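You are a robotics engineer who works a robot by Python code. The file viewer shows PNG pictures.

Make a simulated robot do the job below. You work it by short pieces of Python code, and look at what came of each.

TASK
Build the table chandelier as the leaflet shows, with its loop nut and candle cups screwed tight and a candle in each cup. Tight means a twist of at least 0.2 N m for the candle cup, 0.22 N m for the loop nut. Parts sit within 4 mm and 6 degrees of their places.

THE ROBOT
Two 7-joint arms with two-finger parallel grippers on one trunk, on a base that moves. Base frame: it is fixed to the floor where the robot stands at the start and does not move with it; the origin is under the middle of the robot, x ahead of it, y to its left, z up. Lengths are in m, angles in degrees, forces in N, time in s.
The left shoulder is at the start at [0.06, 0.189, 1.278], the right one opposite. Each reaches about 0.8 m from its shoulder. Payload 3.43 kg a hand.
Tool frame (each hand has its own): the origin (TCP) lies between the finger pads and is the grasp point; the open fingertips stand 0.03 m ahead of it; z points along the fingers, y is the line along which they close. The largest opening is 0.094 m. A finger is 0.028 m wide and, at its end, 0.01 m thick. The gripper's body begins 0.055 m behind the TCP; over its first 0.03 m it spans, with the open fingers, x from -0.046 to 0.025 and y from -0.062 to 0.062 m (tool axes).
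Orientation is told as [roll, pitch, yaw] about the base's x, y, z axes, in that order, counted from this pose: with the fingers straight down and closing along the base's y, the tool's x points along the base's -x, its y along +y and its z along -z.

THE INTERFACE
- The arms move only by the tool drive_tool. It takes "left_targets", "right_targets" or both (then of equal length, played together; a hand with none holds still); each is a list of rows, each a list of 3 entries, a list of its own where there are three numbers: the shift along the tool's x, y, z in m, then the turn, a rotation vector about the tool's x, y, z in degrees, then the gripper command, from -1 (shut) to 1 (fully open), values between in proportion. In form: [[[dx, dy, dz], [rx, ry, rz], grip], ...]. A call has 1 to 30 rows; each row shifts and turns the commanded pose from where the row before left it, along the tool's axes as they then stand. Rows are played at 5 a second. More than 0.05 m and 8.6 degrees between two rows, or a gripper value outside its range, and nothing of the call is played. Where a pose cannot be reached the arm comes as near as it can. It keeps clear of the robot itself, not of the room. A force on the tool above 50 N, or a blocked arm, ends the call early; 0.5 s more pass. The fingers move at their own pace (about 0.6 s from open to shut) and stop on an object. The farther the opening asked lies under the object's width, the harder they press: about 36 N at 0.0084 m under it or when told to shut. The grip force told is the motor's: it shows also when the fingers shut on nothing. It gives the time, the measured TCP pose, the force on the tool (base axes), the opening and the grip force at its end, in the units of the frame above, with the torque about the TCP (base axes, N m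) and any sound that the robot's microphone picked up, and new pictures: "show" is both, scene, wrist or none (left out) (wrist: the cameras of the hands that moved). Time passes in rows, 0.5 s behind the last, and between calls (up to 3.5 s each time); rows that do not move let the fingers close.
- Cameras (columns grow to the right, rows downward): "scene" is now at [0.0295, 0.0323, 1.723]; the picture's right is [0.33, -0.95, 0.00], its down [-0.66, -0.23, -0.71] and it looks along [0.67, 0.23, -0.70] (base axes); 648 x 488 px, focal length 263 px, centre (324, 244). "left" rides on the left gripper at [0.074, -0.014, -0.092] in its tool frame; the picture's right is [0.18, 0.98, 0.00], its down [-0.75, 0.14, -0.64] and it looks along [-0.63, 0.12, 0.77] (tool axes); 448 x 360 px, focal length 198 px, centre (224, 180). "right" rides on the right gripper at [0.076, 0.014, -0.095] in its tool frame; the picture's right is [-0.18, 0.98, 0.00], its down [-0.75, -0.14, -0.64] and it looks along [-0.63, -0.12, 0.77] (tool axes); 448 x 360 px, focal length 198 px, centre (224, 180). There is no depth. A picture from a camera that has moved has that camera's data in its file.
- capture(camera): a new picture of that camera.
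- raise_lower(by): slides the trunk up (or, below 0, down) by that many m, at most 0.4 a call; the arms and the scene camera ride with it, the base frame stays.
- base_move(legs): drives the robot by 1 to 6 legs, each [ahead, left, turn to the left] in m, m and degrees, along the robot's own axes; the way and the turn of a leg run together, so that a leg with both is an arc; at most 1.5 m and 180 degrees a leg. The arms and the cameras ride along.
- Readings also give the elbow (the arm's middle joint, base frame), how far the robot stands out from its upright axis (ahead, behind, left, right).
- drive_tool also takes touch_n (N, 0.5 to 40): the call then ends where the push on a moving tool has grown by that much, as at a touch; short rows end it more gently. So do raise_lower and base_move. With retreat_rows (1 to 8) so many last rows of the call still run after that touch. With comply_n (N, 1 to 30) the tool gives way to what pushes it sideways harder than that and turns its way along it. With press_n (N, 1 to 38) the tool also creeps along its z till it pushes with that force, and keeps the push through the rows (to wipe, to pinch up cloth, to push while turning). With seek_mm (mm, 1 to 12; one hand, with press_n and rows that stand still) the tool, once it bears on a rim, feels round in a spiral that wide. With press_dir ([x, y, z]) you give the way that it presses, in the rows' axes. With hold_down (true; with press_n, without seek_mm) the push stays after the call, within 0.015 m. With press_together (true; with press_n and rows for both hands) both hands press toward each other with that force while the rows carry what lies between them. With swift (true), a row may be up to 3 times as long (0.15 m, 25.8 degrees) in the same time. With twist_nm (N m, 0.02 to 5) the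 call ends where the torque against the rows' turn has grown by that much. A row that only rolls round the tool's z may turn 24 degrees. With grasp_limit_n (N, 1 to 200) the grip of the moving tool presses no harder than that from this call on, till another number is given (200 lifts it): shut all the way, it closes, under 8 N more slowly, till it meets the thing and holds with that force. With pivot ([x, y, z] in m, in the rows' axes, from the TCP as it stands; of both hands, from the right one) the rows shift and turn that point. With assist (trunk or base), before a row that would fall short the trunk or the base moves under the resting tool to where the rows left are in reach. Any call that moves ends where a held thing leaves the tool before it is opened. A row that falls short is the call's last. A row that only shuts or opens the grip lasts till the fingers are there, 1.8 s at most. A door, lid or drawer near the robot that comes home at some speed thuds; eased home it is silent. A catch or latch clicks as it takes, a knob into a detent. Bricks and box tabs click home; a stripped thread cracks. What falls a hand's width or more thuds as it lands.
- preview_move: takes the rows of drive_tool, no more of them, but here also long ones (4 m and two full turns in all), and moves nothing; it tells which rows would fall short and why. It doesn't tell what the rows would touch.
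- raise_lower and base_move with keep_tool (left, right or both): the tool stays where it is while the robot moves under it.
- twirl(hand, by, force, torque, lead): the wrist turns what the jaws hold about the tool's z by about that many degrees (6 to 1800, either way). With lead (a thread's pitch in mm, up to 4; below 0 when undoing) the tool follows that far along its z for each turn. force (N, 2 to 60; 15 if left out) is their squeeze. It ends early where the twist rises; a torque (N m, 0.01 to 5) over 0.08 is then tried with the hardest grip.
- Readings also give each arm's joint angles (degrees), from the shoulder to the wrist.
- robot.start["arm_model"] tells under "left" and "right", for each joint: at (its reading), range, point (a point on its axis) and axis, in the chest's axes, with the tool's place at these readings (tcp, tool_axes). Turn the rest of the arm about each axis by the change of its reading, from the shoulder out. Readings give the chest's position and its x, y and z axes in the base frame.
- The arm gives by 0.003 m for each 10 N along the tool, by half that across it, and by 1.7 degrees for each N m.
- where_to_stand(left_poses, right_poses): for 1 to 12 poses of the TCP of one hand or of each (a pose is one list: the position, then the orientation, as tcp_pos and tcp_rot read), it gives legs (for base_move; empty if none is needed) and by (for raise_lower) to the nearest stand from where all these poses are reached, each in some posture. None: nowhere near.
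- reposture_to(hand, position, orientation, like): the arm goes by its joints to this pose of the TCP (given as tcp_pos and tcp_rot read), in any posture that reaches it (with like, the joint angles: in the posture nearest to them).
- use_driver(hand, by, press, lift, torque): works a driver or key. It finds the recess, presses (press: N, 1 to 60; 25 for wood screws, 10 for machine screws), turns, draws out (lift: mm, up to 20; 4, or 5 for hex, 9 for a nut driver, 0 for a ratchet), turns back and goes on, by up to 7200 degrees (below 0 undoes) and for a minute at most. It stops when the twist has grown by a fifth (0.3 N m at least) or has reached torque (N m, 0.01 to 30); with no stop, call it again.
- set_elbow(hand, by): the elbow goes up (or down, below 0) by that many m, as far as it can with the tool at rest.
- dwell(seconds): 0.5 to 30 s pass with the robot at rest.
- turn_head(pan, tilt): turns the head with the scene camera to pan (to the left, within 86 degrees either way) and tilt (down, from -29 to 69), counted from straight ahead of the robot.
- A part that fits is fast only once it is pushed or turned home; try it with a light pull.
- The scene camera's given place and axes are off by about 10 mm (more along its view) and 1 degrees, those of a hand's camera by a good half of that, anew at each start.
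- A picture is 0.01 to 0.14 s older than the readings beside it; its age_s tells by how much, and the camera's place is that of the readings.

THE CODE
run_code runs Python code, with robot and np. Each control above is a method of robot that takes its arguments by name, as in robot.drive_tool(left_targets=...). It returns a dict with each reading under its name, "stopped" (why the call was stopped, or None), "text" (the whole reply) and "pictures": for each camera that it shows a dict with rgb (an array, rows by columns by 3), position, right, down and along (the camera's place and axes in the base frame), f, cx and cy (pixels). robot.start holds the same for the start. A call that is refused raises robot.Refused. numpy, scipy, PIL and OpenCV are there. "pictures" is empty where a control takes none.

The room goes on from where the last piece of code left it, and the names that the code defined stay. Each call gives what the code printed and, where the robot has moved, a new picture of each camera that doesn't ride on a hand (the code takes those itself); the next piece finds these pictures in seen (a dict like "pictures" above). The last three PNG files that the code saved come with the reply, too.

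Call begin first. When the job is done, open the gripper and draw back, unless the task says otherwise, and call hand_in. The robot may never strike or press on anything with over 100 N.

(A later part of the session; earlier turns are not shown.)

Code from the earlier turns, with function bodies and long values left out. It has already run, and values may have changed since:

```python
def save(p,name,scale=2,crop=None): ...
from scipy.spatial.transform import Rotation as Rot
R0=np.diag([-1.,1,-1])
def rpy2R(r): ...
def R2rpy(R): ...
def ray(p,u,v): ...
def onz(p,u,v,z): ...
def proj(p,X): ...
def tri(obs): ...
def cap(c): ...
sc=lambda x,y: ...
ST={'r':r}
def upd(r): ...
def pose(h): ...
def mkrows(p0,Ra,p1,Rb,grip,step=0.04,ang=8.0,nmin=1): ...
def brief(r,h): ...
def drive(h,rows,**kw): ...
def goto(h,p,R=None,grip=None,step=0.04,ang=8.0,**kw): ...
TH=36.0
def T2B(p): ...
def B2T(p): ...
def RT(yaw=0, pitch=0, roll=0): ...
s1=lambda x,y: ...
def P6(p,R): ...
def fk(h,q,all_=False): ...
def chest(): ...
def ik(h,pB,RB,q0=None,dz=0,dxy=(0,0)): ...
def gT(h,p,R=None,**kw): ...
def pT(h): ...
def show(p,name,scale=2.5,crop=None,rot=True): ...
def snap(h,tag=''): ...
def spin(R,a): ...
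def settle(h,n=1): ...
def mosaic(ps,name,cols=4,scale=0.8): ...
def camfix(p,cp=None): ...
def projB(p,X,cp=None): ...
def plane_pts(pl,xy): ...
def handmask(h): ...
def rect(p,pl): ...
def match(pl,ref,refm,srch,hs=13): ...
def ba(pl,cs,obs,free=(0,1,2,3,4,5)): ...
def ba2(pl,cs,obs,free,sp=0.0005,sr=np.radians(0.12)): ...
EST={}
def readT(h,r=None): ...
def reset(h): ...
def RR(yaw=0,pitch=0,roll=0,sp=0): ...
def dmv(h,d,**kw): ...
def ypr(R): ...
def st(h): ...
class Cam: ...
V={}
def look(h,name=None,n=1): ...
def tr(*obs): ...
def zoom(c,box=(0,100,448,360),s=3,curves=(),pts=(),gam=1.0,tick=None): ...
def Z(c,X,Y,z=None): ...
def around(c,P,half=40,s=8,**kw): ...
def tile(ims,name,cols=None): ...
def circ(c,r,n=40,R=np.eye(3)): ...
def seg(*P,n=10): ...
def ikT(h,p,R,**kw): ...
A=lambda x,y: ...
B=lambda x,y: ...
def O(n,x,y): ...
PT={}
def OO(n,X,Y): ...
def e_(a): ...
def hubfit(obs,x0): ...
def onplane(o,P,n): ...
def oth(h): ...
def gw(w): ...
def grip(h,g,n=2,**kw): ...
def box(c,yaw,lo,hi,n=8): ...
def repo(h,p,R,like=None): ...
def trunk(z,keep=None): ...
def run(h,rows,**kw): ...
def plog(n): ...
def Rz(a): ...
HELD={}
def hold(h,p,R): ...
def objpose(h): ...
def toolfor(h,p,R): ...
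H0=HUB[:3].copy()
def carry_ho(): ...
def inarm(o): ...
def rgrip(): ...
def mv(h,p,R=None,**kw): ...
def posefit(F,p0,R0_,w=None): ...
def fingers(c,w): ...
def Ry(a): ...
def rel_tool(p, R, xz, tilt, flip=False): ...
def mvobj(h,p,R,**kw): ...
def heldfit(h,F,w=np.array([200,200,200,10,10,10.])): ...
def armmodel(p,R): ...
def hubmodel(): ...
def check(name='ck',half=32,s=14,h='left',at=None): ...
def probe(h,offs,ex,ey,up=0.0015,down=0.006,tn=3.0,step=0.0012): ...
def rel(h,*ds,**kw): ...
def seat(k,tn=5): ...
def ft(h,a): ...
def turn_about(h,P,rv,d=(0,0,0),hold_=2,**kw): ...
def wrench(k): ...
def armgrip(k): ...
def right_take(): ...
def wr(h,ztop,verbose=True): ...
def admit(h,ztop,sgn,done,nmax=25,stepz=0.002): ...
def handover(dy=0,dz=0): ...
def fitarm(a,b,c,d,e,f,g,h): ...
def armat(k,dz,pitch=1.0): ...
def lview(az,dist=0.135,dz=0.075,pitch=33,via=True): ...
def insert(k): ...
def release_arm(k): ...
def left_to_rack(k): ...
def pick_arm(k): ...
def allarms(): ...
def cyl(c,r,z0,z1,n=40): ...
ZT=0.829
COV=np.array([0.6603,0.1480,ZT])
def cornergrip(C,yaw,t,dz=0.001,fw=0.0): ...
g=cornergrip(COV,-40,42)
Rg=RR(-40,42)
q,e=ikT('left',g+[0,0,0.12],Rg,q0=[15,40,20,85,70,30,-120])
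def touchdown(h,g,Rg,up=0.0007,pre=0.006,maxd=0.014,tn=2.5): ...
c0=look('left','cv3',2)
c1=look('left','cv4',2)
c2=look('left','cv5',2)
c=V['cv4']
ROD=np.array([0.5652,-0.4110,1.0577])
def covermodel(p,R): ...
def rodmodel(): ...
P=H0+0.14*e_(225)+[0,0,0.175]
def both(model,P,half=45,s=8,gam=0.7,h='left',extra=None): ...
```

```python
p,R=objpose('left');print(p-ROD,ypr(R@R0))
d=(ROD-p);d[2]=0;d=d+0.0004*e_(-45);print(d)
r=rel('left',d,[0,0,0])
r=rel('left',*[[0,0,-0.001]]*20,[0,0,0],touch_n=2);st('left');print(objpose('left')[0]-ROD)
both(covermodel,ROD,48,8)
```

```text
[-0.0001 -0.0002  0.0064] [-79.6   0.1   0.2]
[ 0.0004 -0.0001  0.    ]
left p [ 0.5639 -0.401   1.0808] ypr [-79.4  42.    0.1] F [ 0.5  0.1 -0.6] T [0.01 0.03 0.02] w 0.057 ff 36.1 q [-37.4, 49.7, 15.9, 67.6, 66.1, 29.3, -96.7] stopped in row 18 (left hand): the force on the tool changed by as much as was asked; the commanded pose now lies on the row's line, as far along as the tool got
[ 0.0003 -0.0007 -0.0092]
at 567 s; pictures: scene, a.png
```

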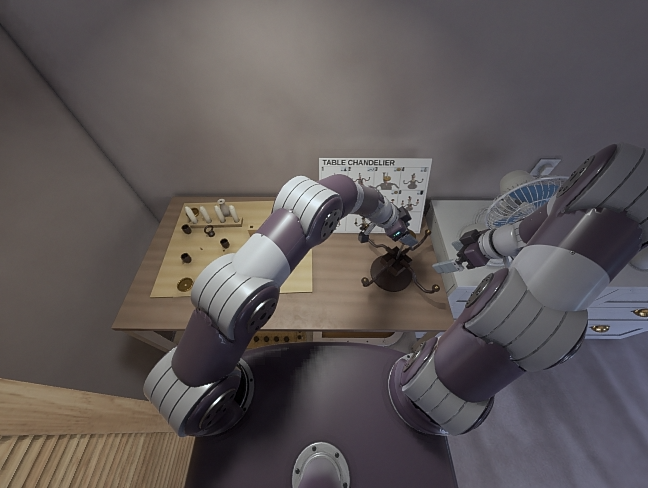

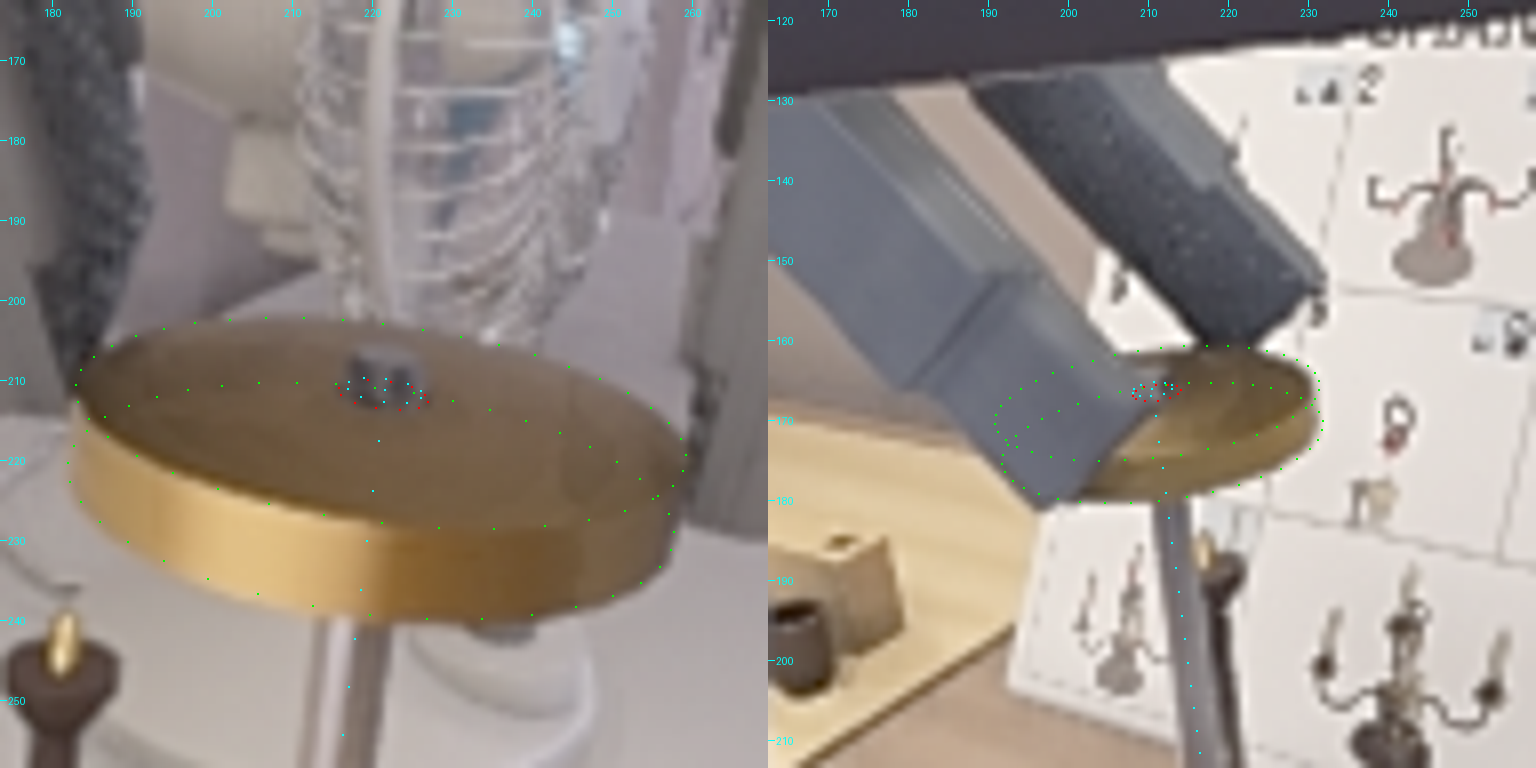

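```python
def slide(h,zend,wt,chunk=0.012,tn=4,nmax=25):
    stops=0
    for i in range(nmax):
        z=objpose(h)[0][2];d=min(chunk,z-zend+0.003);n=max(2,int(round(d/0.002)))
        r=rel(h,*[[0,0,-d/n]]*n,[0,0,0],[0,0,0],[0,0,0],touch_n=tn)
        F=B2T(r.get(h+'_mean force',r[h+'_contact_force']));z=objpose(h)[0][2]
        print('z-zend %.1f'%((z-zend)*1000),F.round(1),'stop' if r['stopped'] else '')
        if r['stopped']:
            stops+=1
            if z-zend<0.004:return True
            if stops>3:return False
        if np.linalg.norm(F[:2])>1.0: rel(h,np.r_[np.clip(F[:2]*0.0002,-0.0006,0.0006),0])
    return False
ok=slide('left',0.9358,0.8);print(ok);st('left')
both(covermodel,objpose('left')[0],55,7)
```

```text
z-zend 100.9 [-0.4 -0.6 -0.6] 
z-zend 89.1 [-0.3 -1.6 -0.4] 
z-zend 77.0 [ 1.4 -0.  -0.5] 
z-zend 65.0 [ 0.2 -0.3 -0.7] 
z-zend 52.7 [ 0.  -0.2 -0.3] 
z-zend 40.5 [-0.3  0.9 -0.7] 
z-zend 28.8 [-0.9  2.8 -0. ] 
z-zend 17.0 [ 0.6  0.1 -0.9] 
z-zend 4.8 [-0.4  0.7 -0.2] 
z-zend 1.6 [ 0.2 -0.2  0.9] stop
True
left p [ 0.5647 -0.4018  0.9697] ypr [-79.3  41.9   0. ] F [ 0.2 -0.2  0.9] T [-0.04  0.02  0.04] w 0.057 ff 35.7 q [-37.4, 62.5, 23.2, 54.3, 78.2, 27.2, -110.4] stopped in row 5 (left hand): the force on the tool changed by as much as was asked; the commanded pose now lies on the row's line, as far along as the tool got
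at 587 s; pictures: scene, a.png
```

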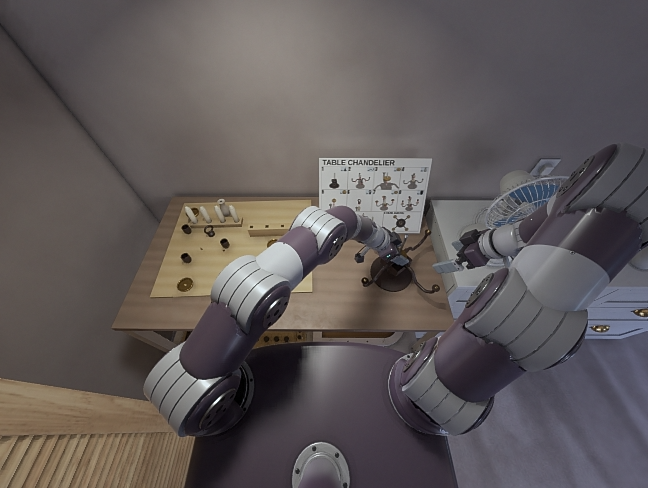

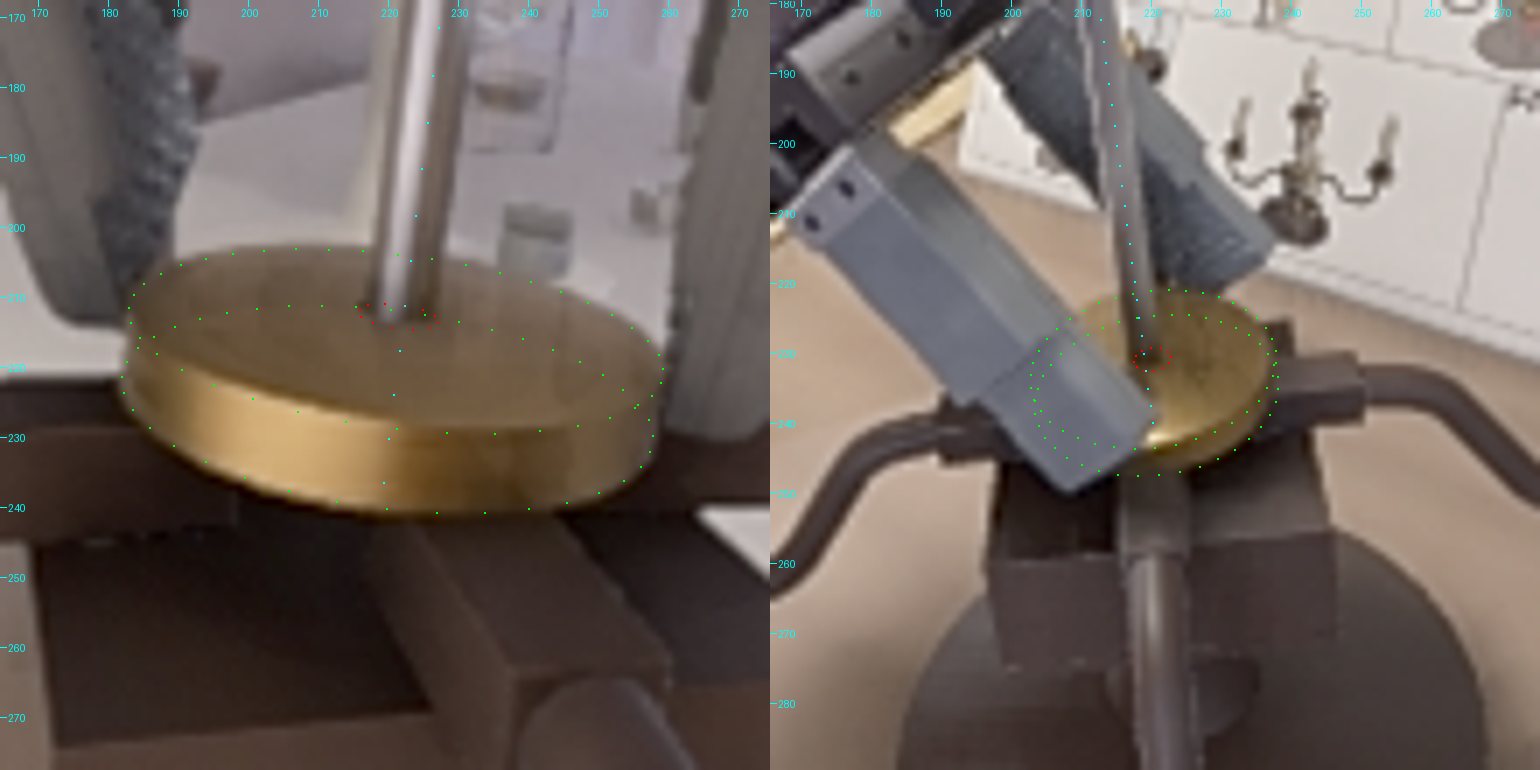

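```python
r=grip('left',gw(0.074),3)
e=EST['left'];r=mv('left',e['p']-0.06*e['R'][:,2]+[0,0,0.01],step=0.015);r=mv('left',[0.56,-0.2,1.10],RR(-70,35))
c=look('right','cvd',2);around(c,H0,60,7,gam=0.6).save('a.png')
DD=np.array([0.8645,0.42,0.828])
for nm,C,t in[('D',DD,30),('D',DD,40),('D',DD,48)]:
    print(nm,t,robot.where_to_stand(left_poses=[P6(cornergrip(C,10,t),RT(10,t))])['text'].replace('\n',' '))
for dv in(0.15,0.22):
  for dz in(-0.12,-0.22):
    print(dv,dz,[ikT('left',cornergrip(DD,12,t),RR(12,t),dz=dz,dxy=(0,dv),q0=[12,70,0,40,0,20,0]) for t in(42,48,54)])
# door edge
S=cap('scene');print(ST['r']['robot x, y, heading'],ST['r']['chest position'])
```

```text
D 30 legs: None by: None
D 40 legs: None by: None
D 48 legs: None by: None
0.15 -0.12 [(array([ 19., 103., -12.,  20.,  10.,  25., -14.]), 29.0), (array([ 19., 104., -12.,  20.,  15.,  20., -19.]), 17.2), (array([ 20., 106., -12.,  20.,  25.,  14., -29.]), 7.1)]
0.15 -0.22 [(array([ 19.,  93., -12.,  20.,   8.,  35., -11.]), 17.5), (array([ 19.,  94., -12.,  20.,  11.,  31., -14.]), 3.5), (array([ 20.,  78.,  10.,  23.,  23.,  16., -26.]), 0.0)]
0.22 -0.12 [(array([ 13., 102., -12.,  20.,   1.,  27.,  -2.]), 12.6), (array([ 13., 104., -12.,  20.,   2.,  21.,  -2.]), 0.2), (array([ 13.,  88.,   9.,  25.,  10.,   4., -10.]), 0.0)]
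0.22 -0.22 [(array([ 13.,  92., -12.,  20.,   1.,  38.,  -1.]), 1.8), (array([13., 76.,  1., 37.,  2., 18., -3.]), 0.0), (array([13., 69., 11., 41.,  9.,  5., -9.]), 0.0)]
[0.1504, -0.0742, 36.0] [0.1532, -0.0742, 1.2575]
at 591 s; pictures: scene, a.png
```

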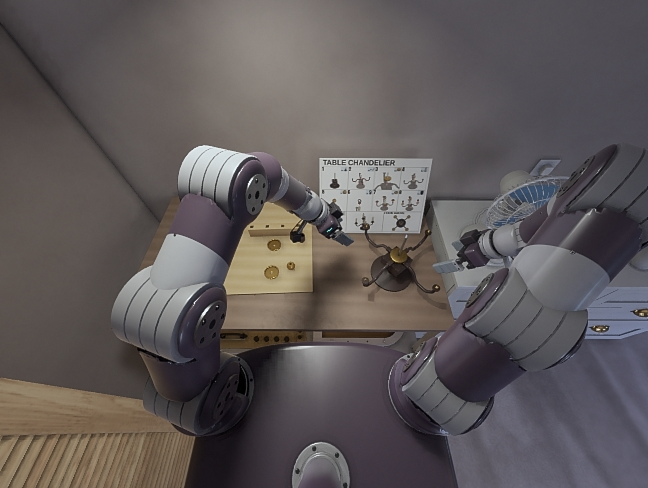

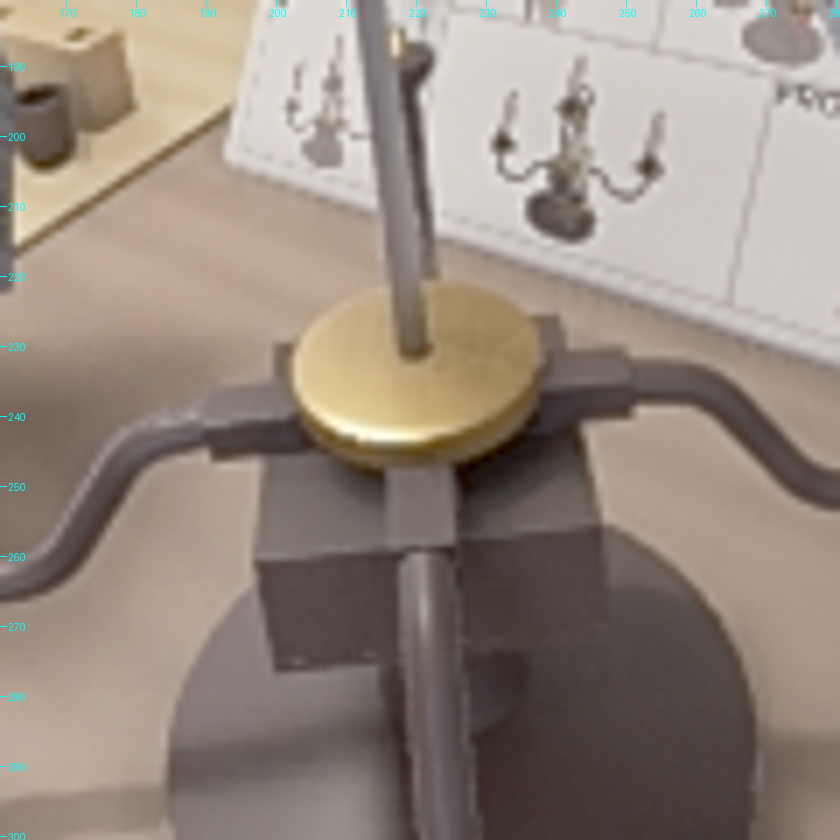

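```python
r=mv('left',[0.46,0.0,1.15],RR(-10,10));st('left')
r=mv('left',[0.42,0.12,1.15],RR(100,0),hold=1);st('left')
c=look('left','door',2);zoom(c,(0,100,448,360),3,gam=0.6).save('a.png')
r=upd(robot.turn_head(pan=80,tilt=60));SD=r['pictures']['scene'];save(SD,'b.png',2)
r=upd(robot.turn_head(pan=0,tilt=55))
```

```text
SHORT left [ 0.0046 -0.     -0.002 ]
left p [ 0.4646 -0.      1.148 ] ypr [-10.3  10.1  -0.2] F [ 0.5 -0.1 -0.5] T [0.   0.04 0.01] w 0.0742 ff 0.0 q [-6.4, 10.5, 6.9, 128.3, 2.6, 24.2, -6.2] 
left p [0.4187 0.1206 1.1505] ypr [100.1  -0.1  -0.1] F [ 0.9 -0.   0.8] T [ 0.01 -0.02 -0.02] w 0.0742 ff 0.0 q [16.1, 8.8, 8.0, 127.5, 0.0, 35.5, 84.1]
at 601 s; pictures: scene, a.png, b.png
```

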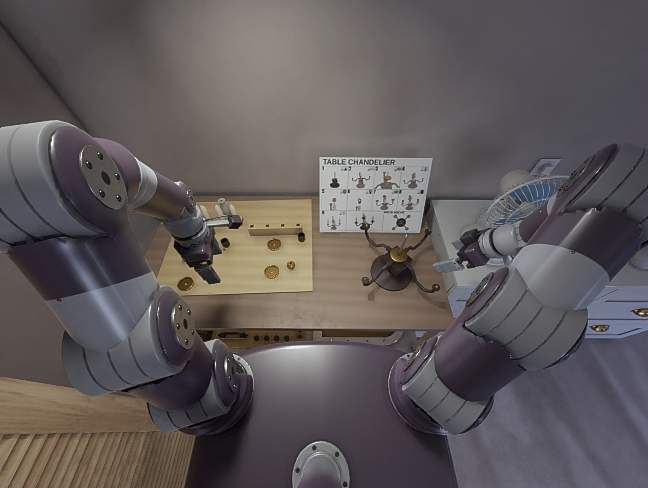

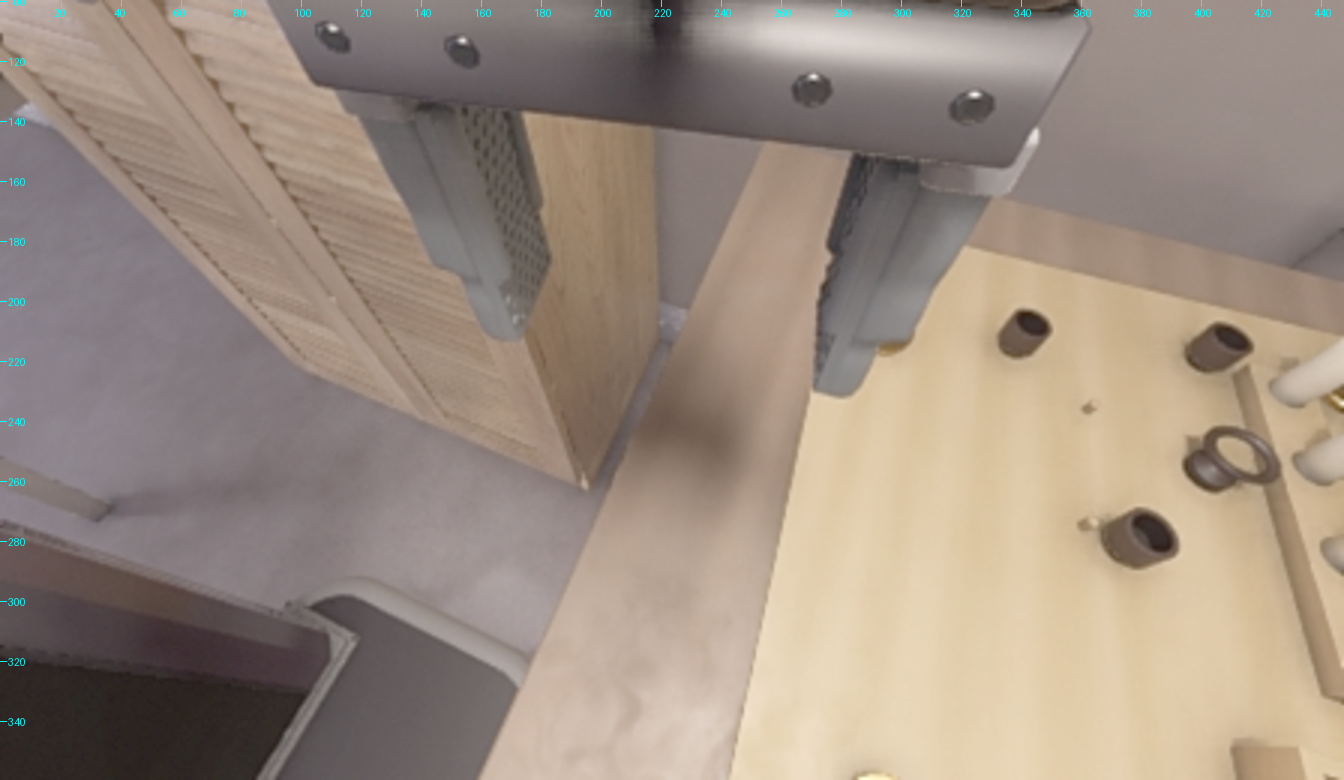

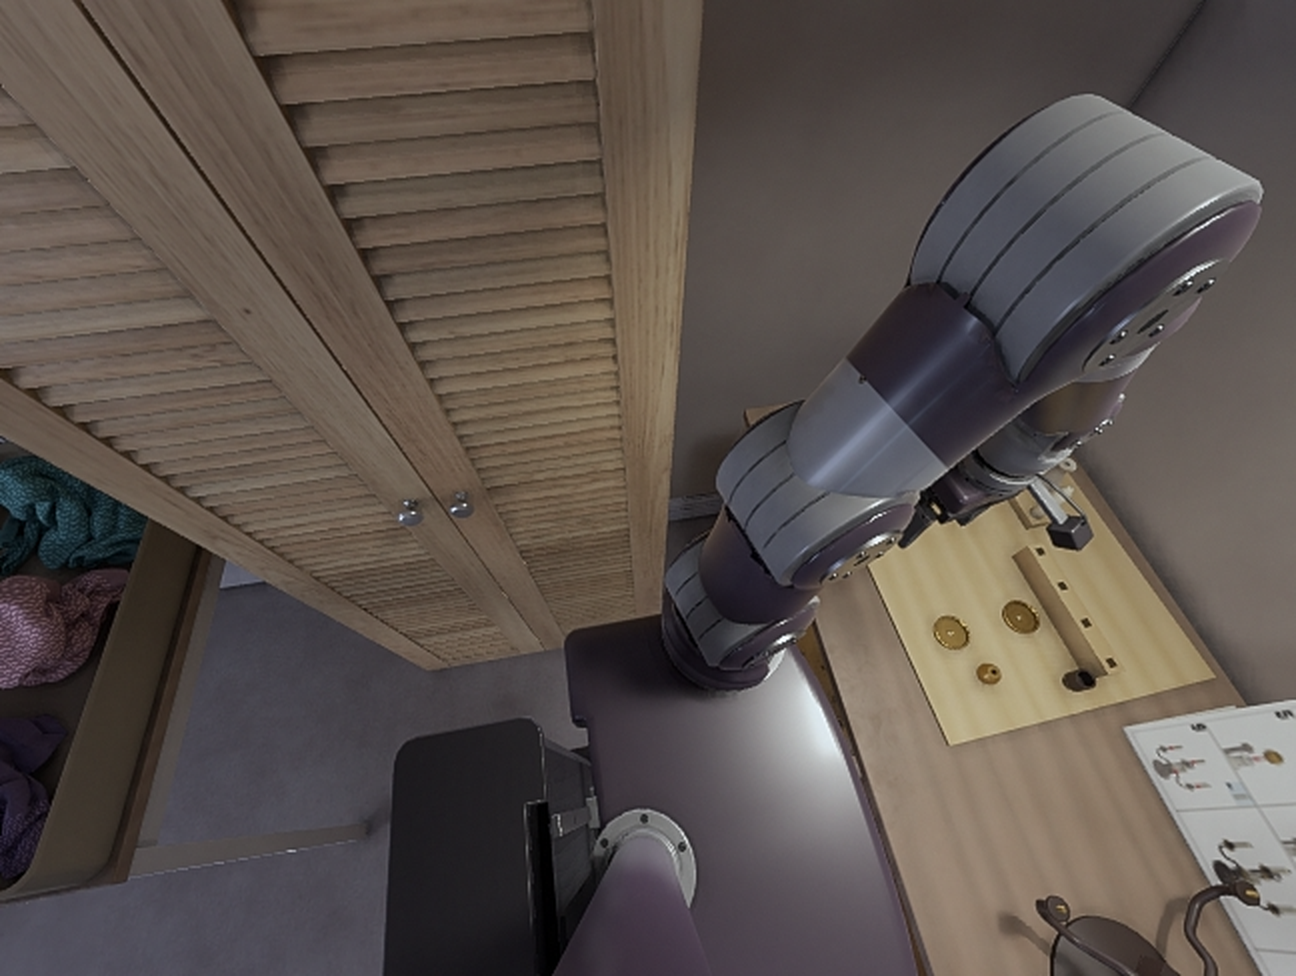

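```python
c=V['door']
for n,q,z in[('ward near',(586,488),0),('ward far',(305,368),0),('ward back',(661,340),0),('leg',(102,519),0),('base l1',(360,578),0.1),('base l2',(525,660),0.1),('base l1',(360,578),0.2),('base l2',(525,660),0.2),('tedge',(760,150),0.825),('tedge2',(485,770),0.825)]:
    print(n,c.onz(*O('door',*q)[1:],z))
for n,q,z in[('knob',(461,507),0.95),('laundry',(128,880),0.8),('laundry2',(222,560),0.8),('leg',(368,830),0),('wfar',(430,670),0),('column',(400,745),1.3)]: print(n,B2T(onz(SD,q[0]/2,q[1]/2,z)))
print(B2T([0.1504,-0.0742,0]))
```

```text
ward near [0.1403 0.3453 0.    ]
ward far [-0.5971  0.3575  0.    ]
ward back [0.1569 0.722  0.    ]
leg [-0.7341 -0.0492  0.    ]
base l1 [-0.1333  0.0479  0.1   ]
base l2 [0.1912 0.0472 0.1   ]
base l1 [-0.0828  0.0473  0.2   ]
base l2 [0.2136 0.0466 0.2   ]
tedge [0.3635 0.5327 0.825 ]
tedge2 [ 0.3579 -0.0072  0.825 ]
knob [-0.1893  0.3552  0.95  ]
laundry [-0.6785 -0.0566  0.8   ]
laundry2 [-0.6568  0.4098  0.8   ]
leg [-0.7243 -0.0349  0.    ]
wfar [-0.5725  0.3578  0.    ]
column [-0.1217 -0.0227  1.3   ]
[ 0.0781 -0.1484  0.    ]
at 601 s; pictures: none, as the robot has not moved
```

```python
r=mv('left',[0.48,0.02,1.2],RR(0,10),grip=1);st('left')
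print(ikT('right',[0.36,-0.62,1.27],RR(-30,15)))
r=mv('right',[0.42,-0.55,1.2],RR(10,15));r=mv('right',[0.36,-0.62,1.27],RR(-30,15));st('right')
def baseT():
    x,y,h=ST['r']['robot x, y, heading'];p=B2T([x,y,0]);return p[0],p[1],h-TH
def base_to(u,v,hd=0):
    u0,v0,h0=baseT();d=Rz(-h0)@np.array([u-u0,v-v0,0])
    r=upd(robot.base_move(legs=[[float(d[0]),float(d[1]),float(hd-h0)]]));reset('left');reset('right');print('base',np.round(baseT(),4),r['stopped'],r['stands out']);return r
r=base_to(0.078,0.0)
r=base_to(0.082,0.043)
```

```text
left p [0.4786 0.0192 1.2001] ypr [0.1 9.7 0.2] F [-0.2  0.5  0.2] T [ 0.   -0.01 -0.01] w 0.0939 ff 0.0 q [-3.9, 6.5, 5.3, 121.6, -1.4, 36.9, 4.9] 
(array([ 55.,   4.,   0., 116.,   9.,  47., -30.]), 0.0)
right p [ 0.36   -0.6212  1.2691] ypr [-29.9  14.8   0. ] F [-0.4  0.4 -0.2] T [-0.02 -0.02  0.  ] w 0.0938 ff 0.0 q [55.5, 6.1, -3.3, 116.9, 8.6, 47.1, -30.7] 
base [0.0785 0.0013 0.5   ] None [0.435, 0.257, 0.267, 0.532]
base [ 0.0812  0.044  -0.4   ] None [0.435, 0.26, 0.26, 0.532]
at 610 s; pictures: scene
```

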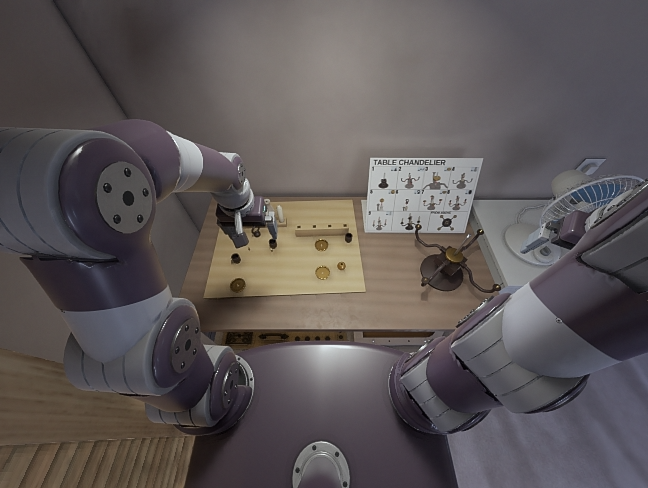

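```python
r=trunk(1.15);st('left');st('right')
r=mv('left',[0.70,0.31,0.98],RR(5,28),hold=1);st('left')
c=look('left','n1',3)
def cupm(P,z0=0.828): return np.vstack([cyl(P,0.014,z0+0.006,z0+0.035,24)])
def candm(P,z0=0.829): return np.vstack([cyl(P,0.0105,z0+0.02,z0+0.095,20),circ([P[0],P[1],z0+0.108],0.003,8)])
def scene_models(): return [np.vstack([cupm(PT[k]) for k in('cup2','cup3','cup4')]),np.vstack([candm(PT[k]) for k in('c1','c2','c3','c4')])]
zoom(c,(60,140,400,360),4,gam=0.7,curves=scene_models()).save('a.png')
r=mv('left',[0.72,0.33,0.985],RR(5,20,0,55),hold=1);st('left')
c=look('left','n2',3);zoom(c,(60,140,400,360),4,gam=0.7,curves=scene_models()).save('b.png')
```

```text
left p [0.4841 0.2086 1.0946] ypr [-0.2  9.8  0.1] F [-0.3 -0.6  0.8] T [-0.    0.03  0.01] w 0.0939 ff 0.1 q [-3.8, 7.1, 4.1, 122.3, -1.4, 36.7, 5.1] 
right p [ 0.3613 -0.4307  1.162 ] ypr [-30.2  14.9  -0.1] F [0.2 0.7 0.3] T [0.   0.04 0.  ] w 0.0938 ff 0.0 q [55.6, 5.9, -2.8, 116.6, 8.5, 47.1, -30.9] 
left p [0.7014 0.3103 0.9788] ypr [ 4.8 27.9  0.2] F [-0.2 -0.1  0.1] T [ 0.01  0.01 -0.03] w 0.0939 ff 0.2 q [9.0, 44.4, 6.9, 86.2, 6.3, 14.7, -9.4] 
left p [0.7188 0.3308 0.9851] ypr [-51.6  11.5  16.6] F [ 0.1 -0.3  1. ] T [-0.02  0.01 -0.01] w 0.0939 ff 0.0 q [10.9, 51.5, 3.1, 72.4, 3.5, 33.0, -63.0]
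at 616 s; pictures: scene, a.png, b.png
```

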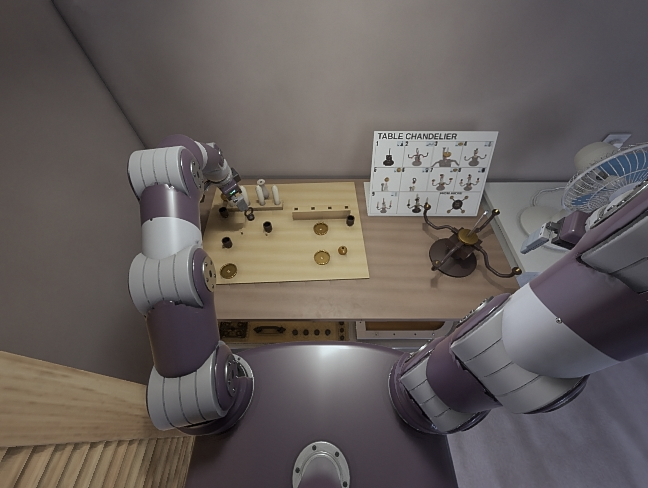

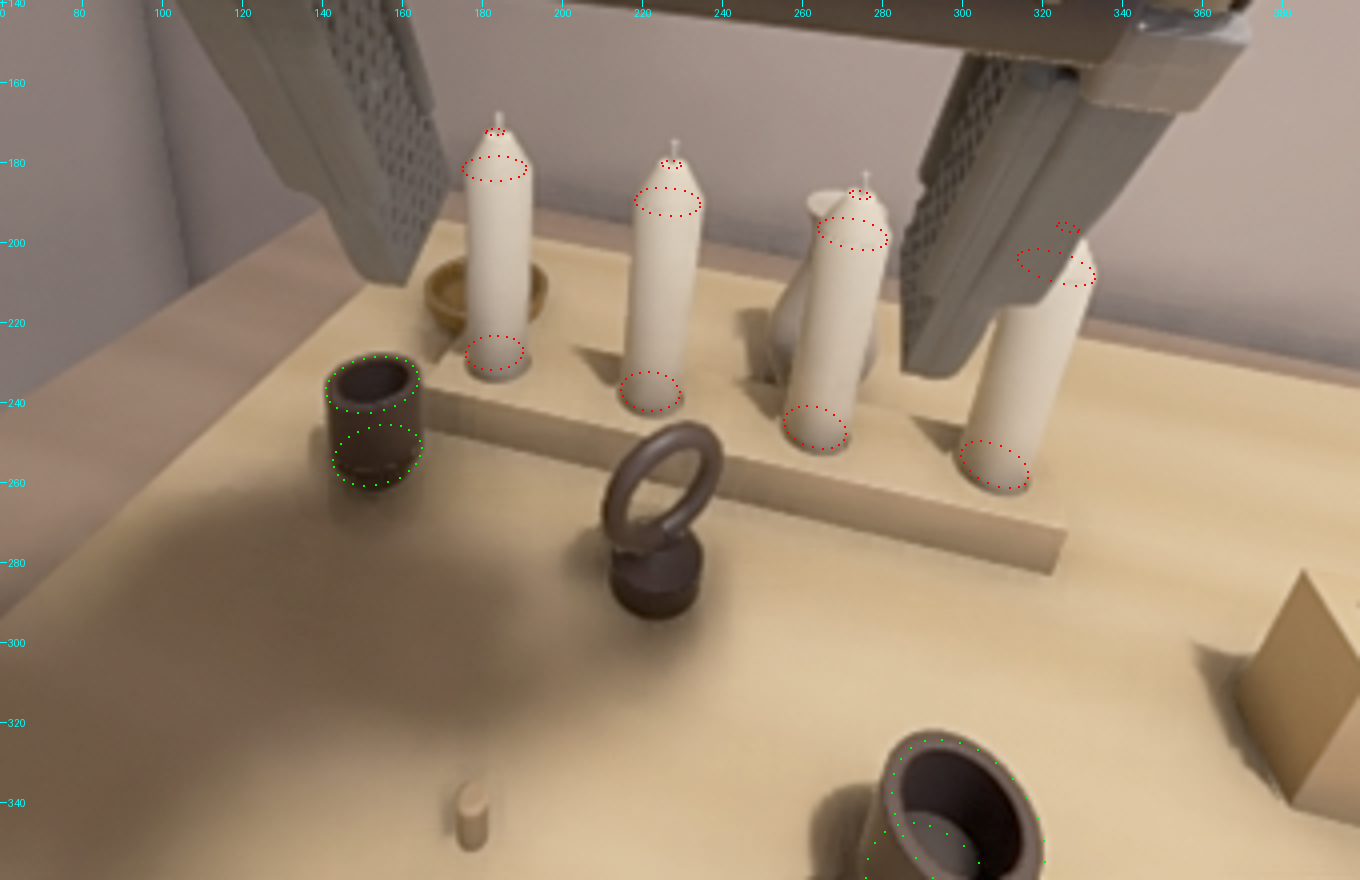

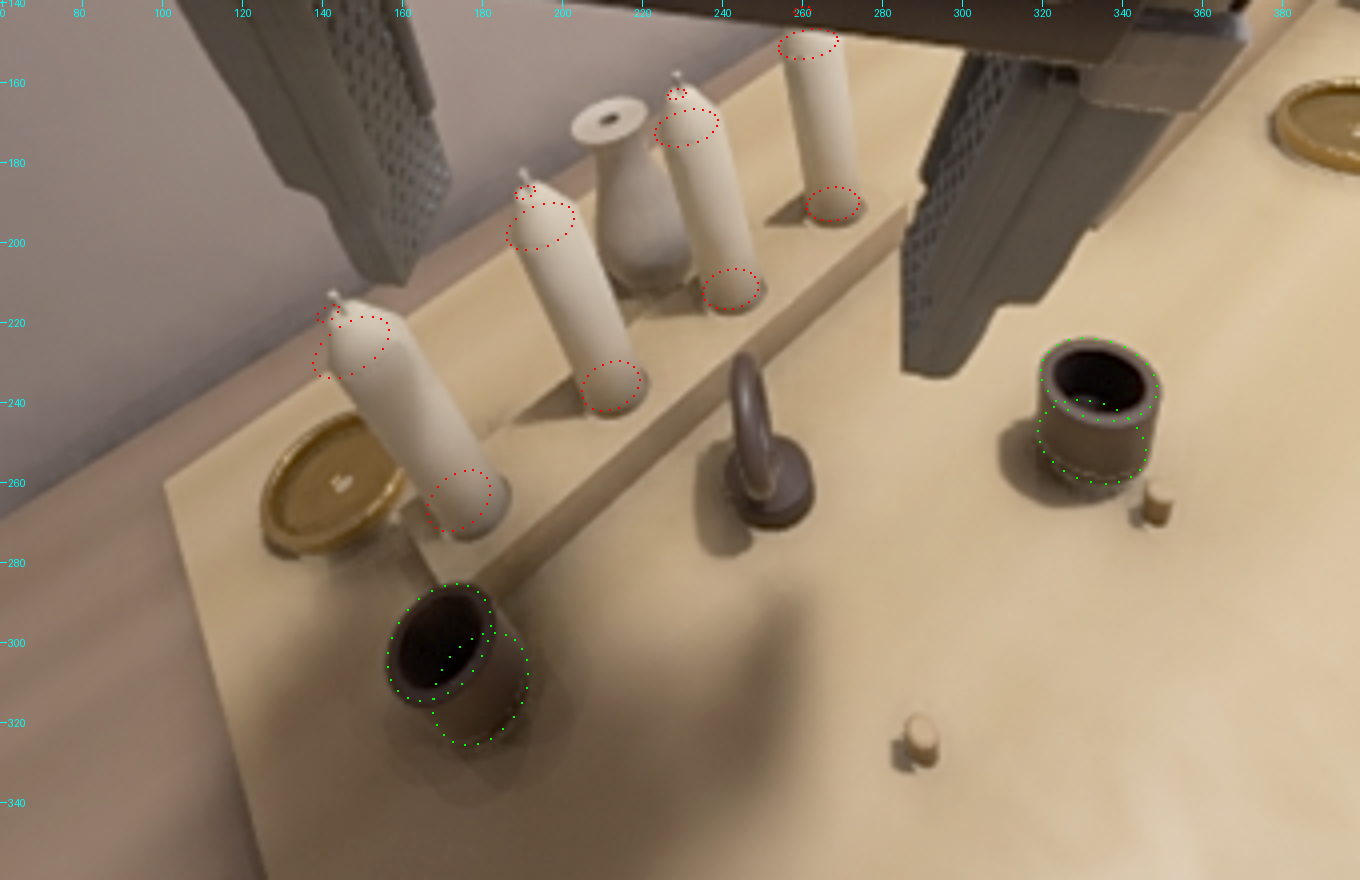

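```python
z4=(60,140,4);N=lambda n,x,y:Z(V[n],x,y,z4)
for n,o in dict(c4=[N('n1',499,112),N('n2',333,292),O('tray2',370,384)],c3=[N('n1',675,140),N('n2',523,172),O('t3',712,434)],c2=[N('n1',866,171),N('n2',677,73),O('t3',882,493),O('rack1',146,250)],vase=[N('n2',609,119),O('t3',874,473),O('rack1',274,268)]).items():
    X,e=tr(*o);PT[n]=X;print(n,X,e)
print('D',V['n2'].onz(*N('n2',342,483)[1:],0.829))
def ringm(P,a,R=0.0165,zc=0.865): return np.array([[P[0],P[1],zc]])+circ([0,0,0],R,30,Rz(a)@Rot.from_euler('x',90,degrees=True).as_matrix())
NUT=np.array([0.7474,0.3087,0.828])
ims=[around(V[n],NUT+[0,0,0.03],35,6.5,gam=0.6,curves=[ringm(NUT,-42),cyl(NUT,0.0115,0.829,0.84,20)]) for n in('n1','n2','cv1')]
VS=PT['vase']
ims+=[around(V[n],VS-[0,0,0.035],35,6.5,gam=0.7,curves=[np.vstack([circ([*VS[:2],z],rr,20) for z,rr in[(0.907,0.014),(0.893,0.0095),(0.857,0.02),(0.829,0.012)]])]) for n in('n1','n2','rack1')]
tile(ims,'a.png',3)
```

```text
c4 [0.8017 0.3842 0.9455] [[0.3, 0.6], [-0.1, -0.5], [-0.5, -0.2]]
c3 [0.8013 0.327  0.9463] [[-0.4, 0.3], [-0.0, -0.4], [0.2, 0.0]]
c2 [0.806  0.2687 0.9445] [[0.2, 0.5], [-0.8, 0.0], [1.0, -0.3], [-0.9, 0.3]]
vase [0.8618 0.27   0.9077] [[-0.6, -0.2], [0.7, 0.2], [-0.4, 0.5]]
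D [0.8659 0.42   0.829 ]
at 616 s; pictures: a.png
```

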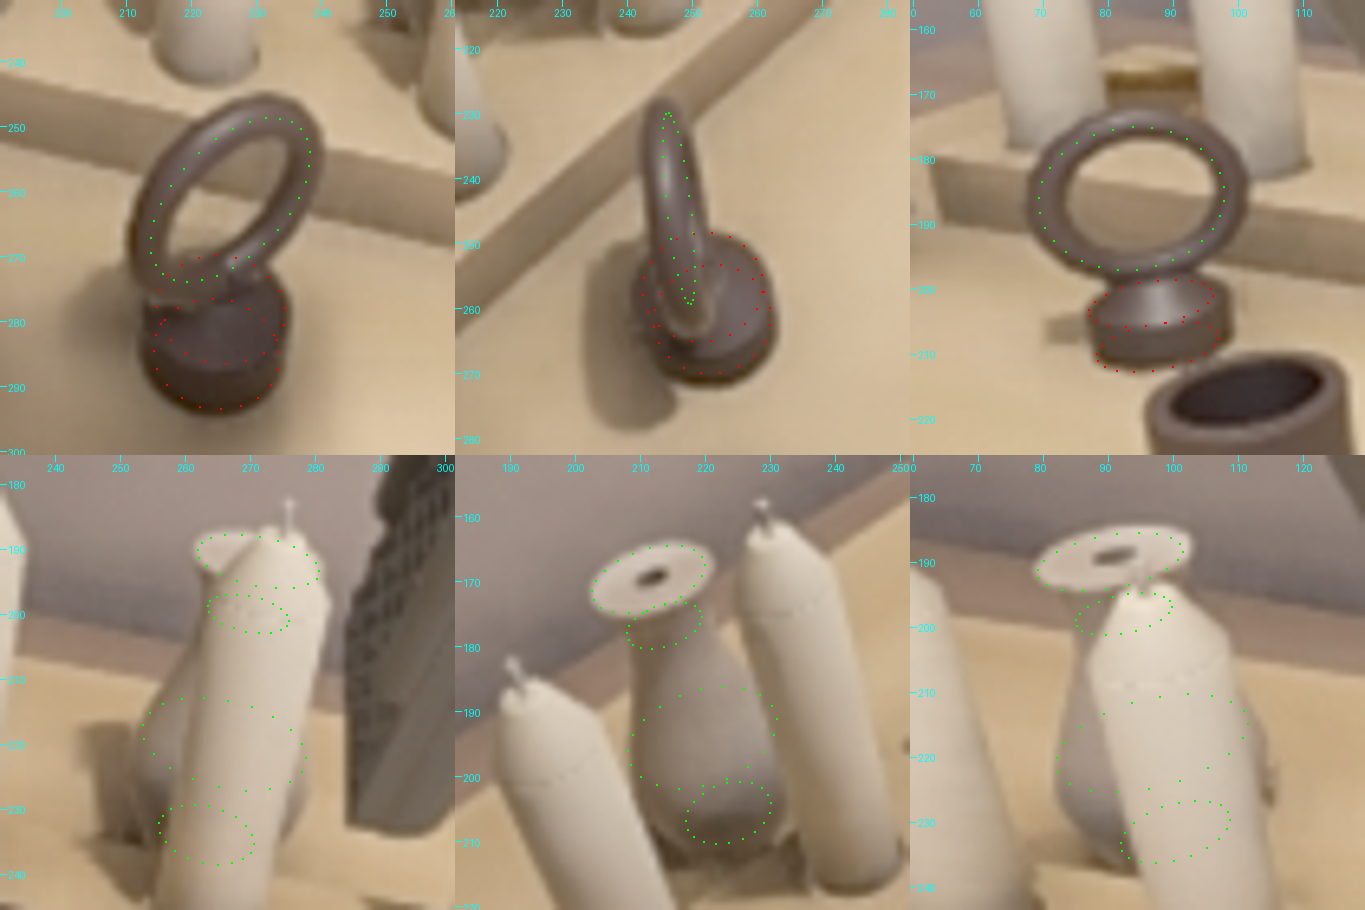

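```python
def pregrasp(h,P,xz,yaw,t,w,up=0.07,model=None,base=None,half=45):
    Rg=RR(yaw,t);g=np.array(P)-Rg@np.array([xz[0],0,xz[1]])
    r=mv(h,g+[0,0,up],Rg,grip=gw(w))
    r=mv(h,g+[0,0,0.02],Rg,step=0.015,hold=1,touch_n=5)
    assert not r['stopped']
    r=mv(h,g,Rg,step=0.005,touch_n=3,hold=1)
    if not r['stopped'] and np.linalg.norm(EST[h]['p']-g)>0.001:r=mv(h,g,Rg,hold=1)
    st(h);print('err',(EST[h]['p']-g).round(4))
    c=look(h,'pg',2);im=around(c,P,half,7,gam=0.6,curves=model or [])
    return im
def grab(h,base,yaw,wmin,wmax,pre=None,lift=0.03,**kw):
    if pre:grip(h,gw(pre))
    r=grip(h,-1,3,**kw);st(h);assert wmin<r[h+'_grip_width']<wmax,'width'
    hold(h,base,Rz(yaw))
    r=rel(h,*[[0,0,0.003]]*int(round(lift/0.003)),[0,0,0],touch_n=8);st(h);assert not r['stopped']
def setdown(h,P,yaw,w,zs=0.12,tn=2.0,via=True,retreat=0.06):
    P=np.array(P,float)
    if via:
        p,R=objpose(h);mvobj(h,[p[0],p[1],max(p[2],P[2]+zs)],R,step=0.025)
        mvobj(h,P+[0,0,zs],Rz(yaw),step=0.035,ang=6)
    mvobj(h,P+[0,0,0.015],Rz(yaw),step=0.02,hold=1);mvobj(h,P+[0,0,0.005],Rz(yaw),step=0.005,hold=1)
    r=rel(h,*[[0,0,-0.0008]]*15,touch_n=tn);p,R=objpose(h);print('touch',bool(r['stopped']),p,ypr(R@R0));assert r['stopped']
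    c=look(h,'sd0',1)
    w0=r[h+'_grip_width'];grip(h,gw(w0+0.004),2);grip(h,gw(w),2)
    c=look(h,'sd1',1)
    r=rel(h,*[[0,0,0.01]]*int(round(retreat/0.01)),[0,0,0]);c=look(h,'sd2',2)
    return p
r=mv('left',[0.70,0.33,0.99],RR(-30,28))
im=pregrasp('left',NUT+[0,0,0.037],(0,0.028),-42,28,0.03,model=[ringm(NUT,-42)]);im.save('a.png')
```

```text
left p [0.7379 0.3173 0.8903] ypr [-41.7  28.2  -0.3] F [-0.5 -0.4  0.4] T [ 0.01  0.   -0.01] w 0.0297 ff 0.0 q [16.6, 69.5, 4.3, 55.5, 37.6, 41.5, -84.6] 
err [ 0.0003 -0.0002  0.0006]
at 622 s; pictures: scene, a.png
```

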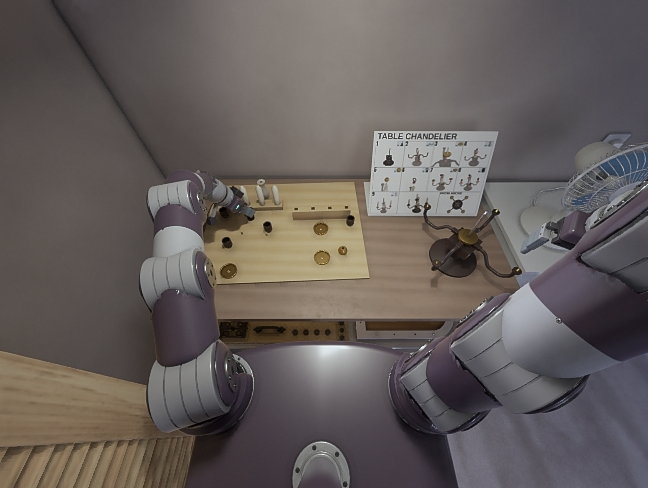

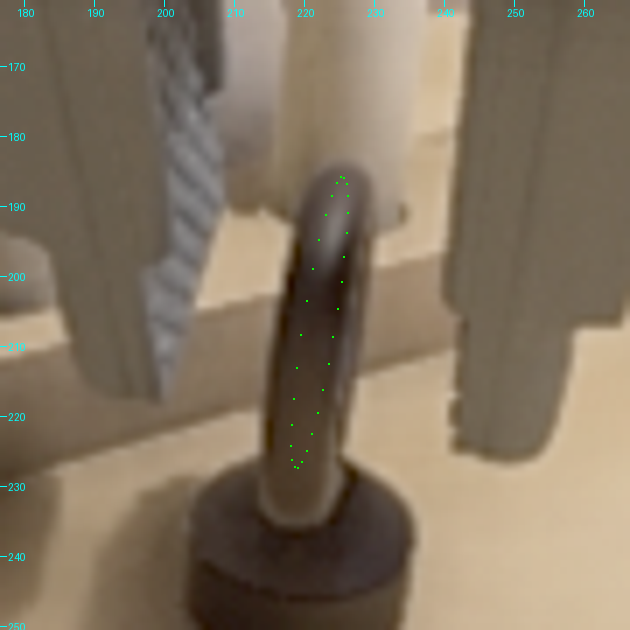

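```python
grab('left',NUT,-42,0.004,0.008,pre=0.012)
c=look('left','pg2',2);i1=around(c,NUT+[0,0,0.03],55,5,gam=0.6)
NUT2=setdown('left',[0.60,-0.175,0.825],-42,0.03,zs=0.16)
tile([i1]+[around(V[n],NUT2+[0,0,0.03],55,5,gam=0.6,curves=[ringm(NUT2,-42,0.017,NUT2[2]+0.037)]) for n in('sd0','sd2')],'a.png')
```

```text
left p [0.7381 0.3171 0.8906] ypr [-41.7  28.1  -0.3] F [-0.5  0.1  0.4] T [ 0.04 -0.    0.  ] w 0.0075 ff 35.9 q [16.6, 69.6, 4.2, 55.3, 37.4, 41.6, -84.3] 
left p [0.7386 0.3176 0.9209] ypr [-41.6  28.1  -0.5] F [-0.5  0.1 -0.8] T [0.02 0.03 0.04] w 0.0075 ff 36.0 q [16.6, 66.2, 3.7, 57.0, 35.9, 43.5, -82.3] 
touch True [ 0.6003 -0.1754  0.8199] [-42.3  -0.1   0.1]
at 641 s; pictures: scene, a.png
```

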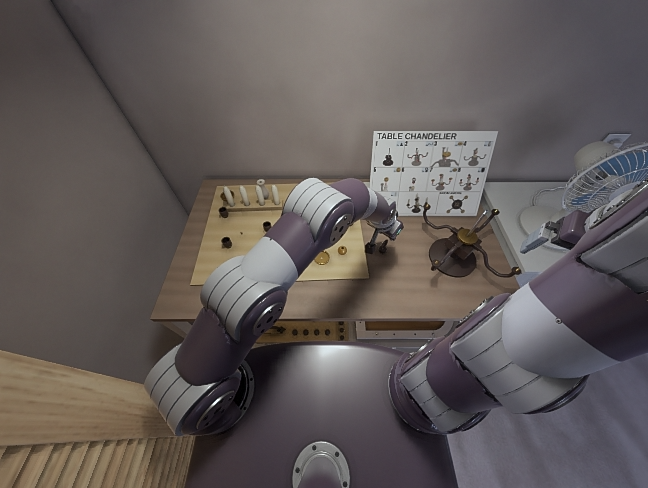

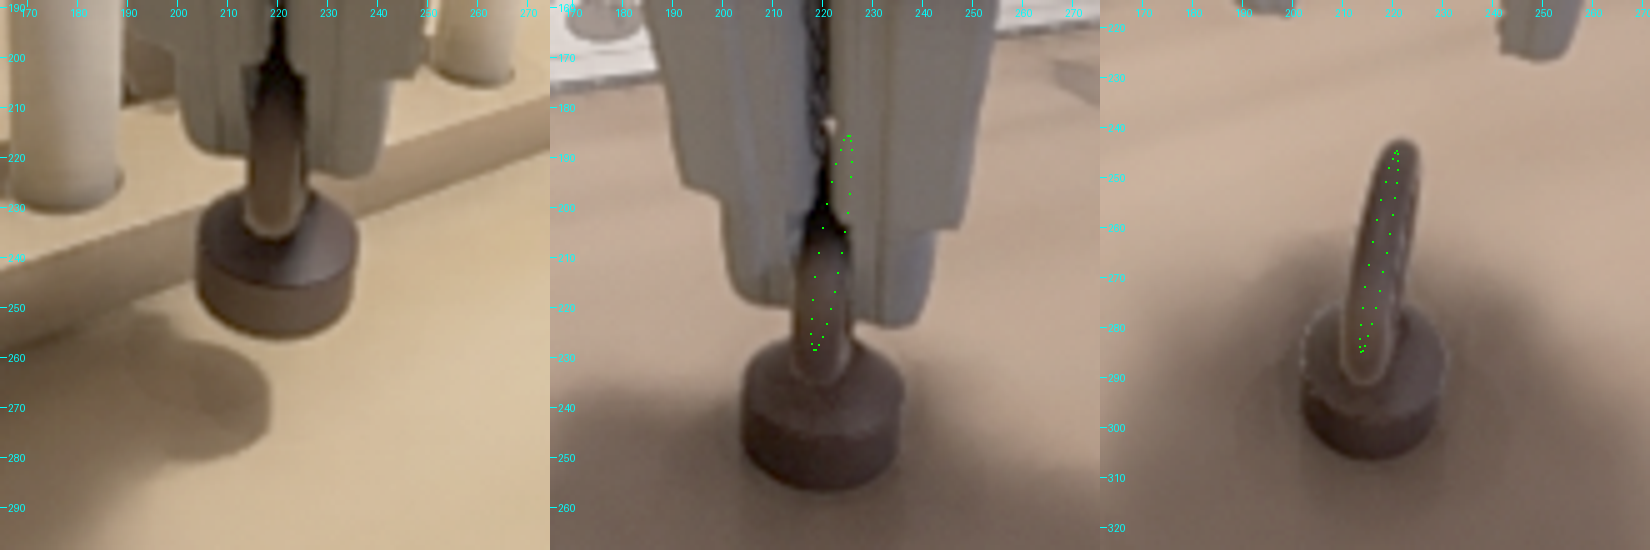

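```python
ZTAB=0.820;ZT=0.828
STG={'nut':NUT2}
def move_cup(k,dest,yaw,t=30,yaw2=-42,h='left'):
    P=np.array([*PT[k][:2],ZT])
    e=EST[h];mv(h,[e['p'][0],e['p'][1],max(e['p'][2],1.0)])
    mv(h,P+[-0.05,0,0.17],RR(yaw,t-5),grip=gw(0.043))
    im=pregrasp(h,P+[0,0,0.035],(-0.006,0.011),yaw,t,0.043,model=[cupm(P)],half=35)
    grab(h,P,yaw,0.025,0.0305,pre=0.034)
    Q=setdown(h,[*dest,ZTAB],yaw2,0.043,zs=0.16);STG[k]=Q
    return [im]+[around(V[n],Q+[0,0,0.02],35,7,gam=0.6,curves=[cupm(Q,Q[2])]) for n in('sd0','sd2')]
tile(move_cup('cup4',(0.535,-0.175),2),'a.png')
```

```text
left p [0.7507 0.4089 0.8701] ypr [ 2.1 30.   0.4] F [0.2 0.2 0.3] T [0.01 0.01 0.01] w 0.0437 ff 0.0 q [19.3, 67.1, 12.8, 52.7, 24.0, 20.1, -37.4] 
err [0.0003 0.     0.0006]
left p [0.751  0.4087 0.8704] ypr [ 1.9 30.1  0.3] F [ 0.2 -0.1  0.2] T [ 0.04 -0.01  0.04] w 0.0293 ff 35.9 q [19.3, 66.9, 13.0, 52.7, 24.5, 19.8, -37.9] 
left p [0.7507 0.4087 0.9006] ypr [ 2.  30.1  0.2] F [-1.7  1.1 -0.9] T [-0.02  0.03 -0.03] w 0.0293 ff 36.3 q [19.4, 62.5, 12.8, 55.7, 22.8, 21.3, -36.2] 
touch True [ 0.5346 -0.1751  0.8204] [-42.    0.2   0.1]
at 670 s; pictures: scene, a.png
```

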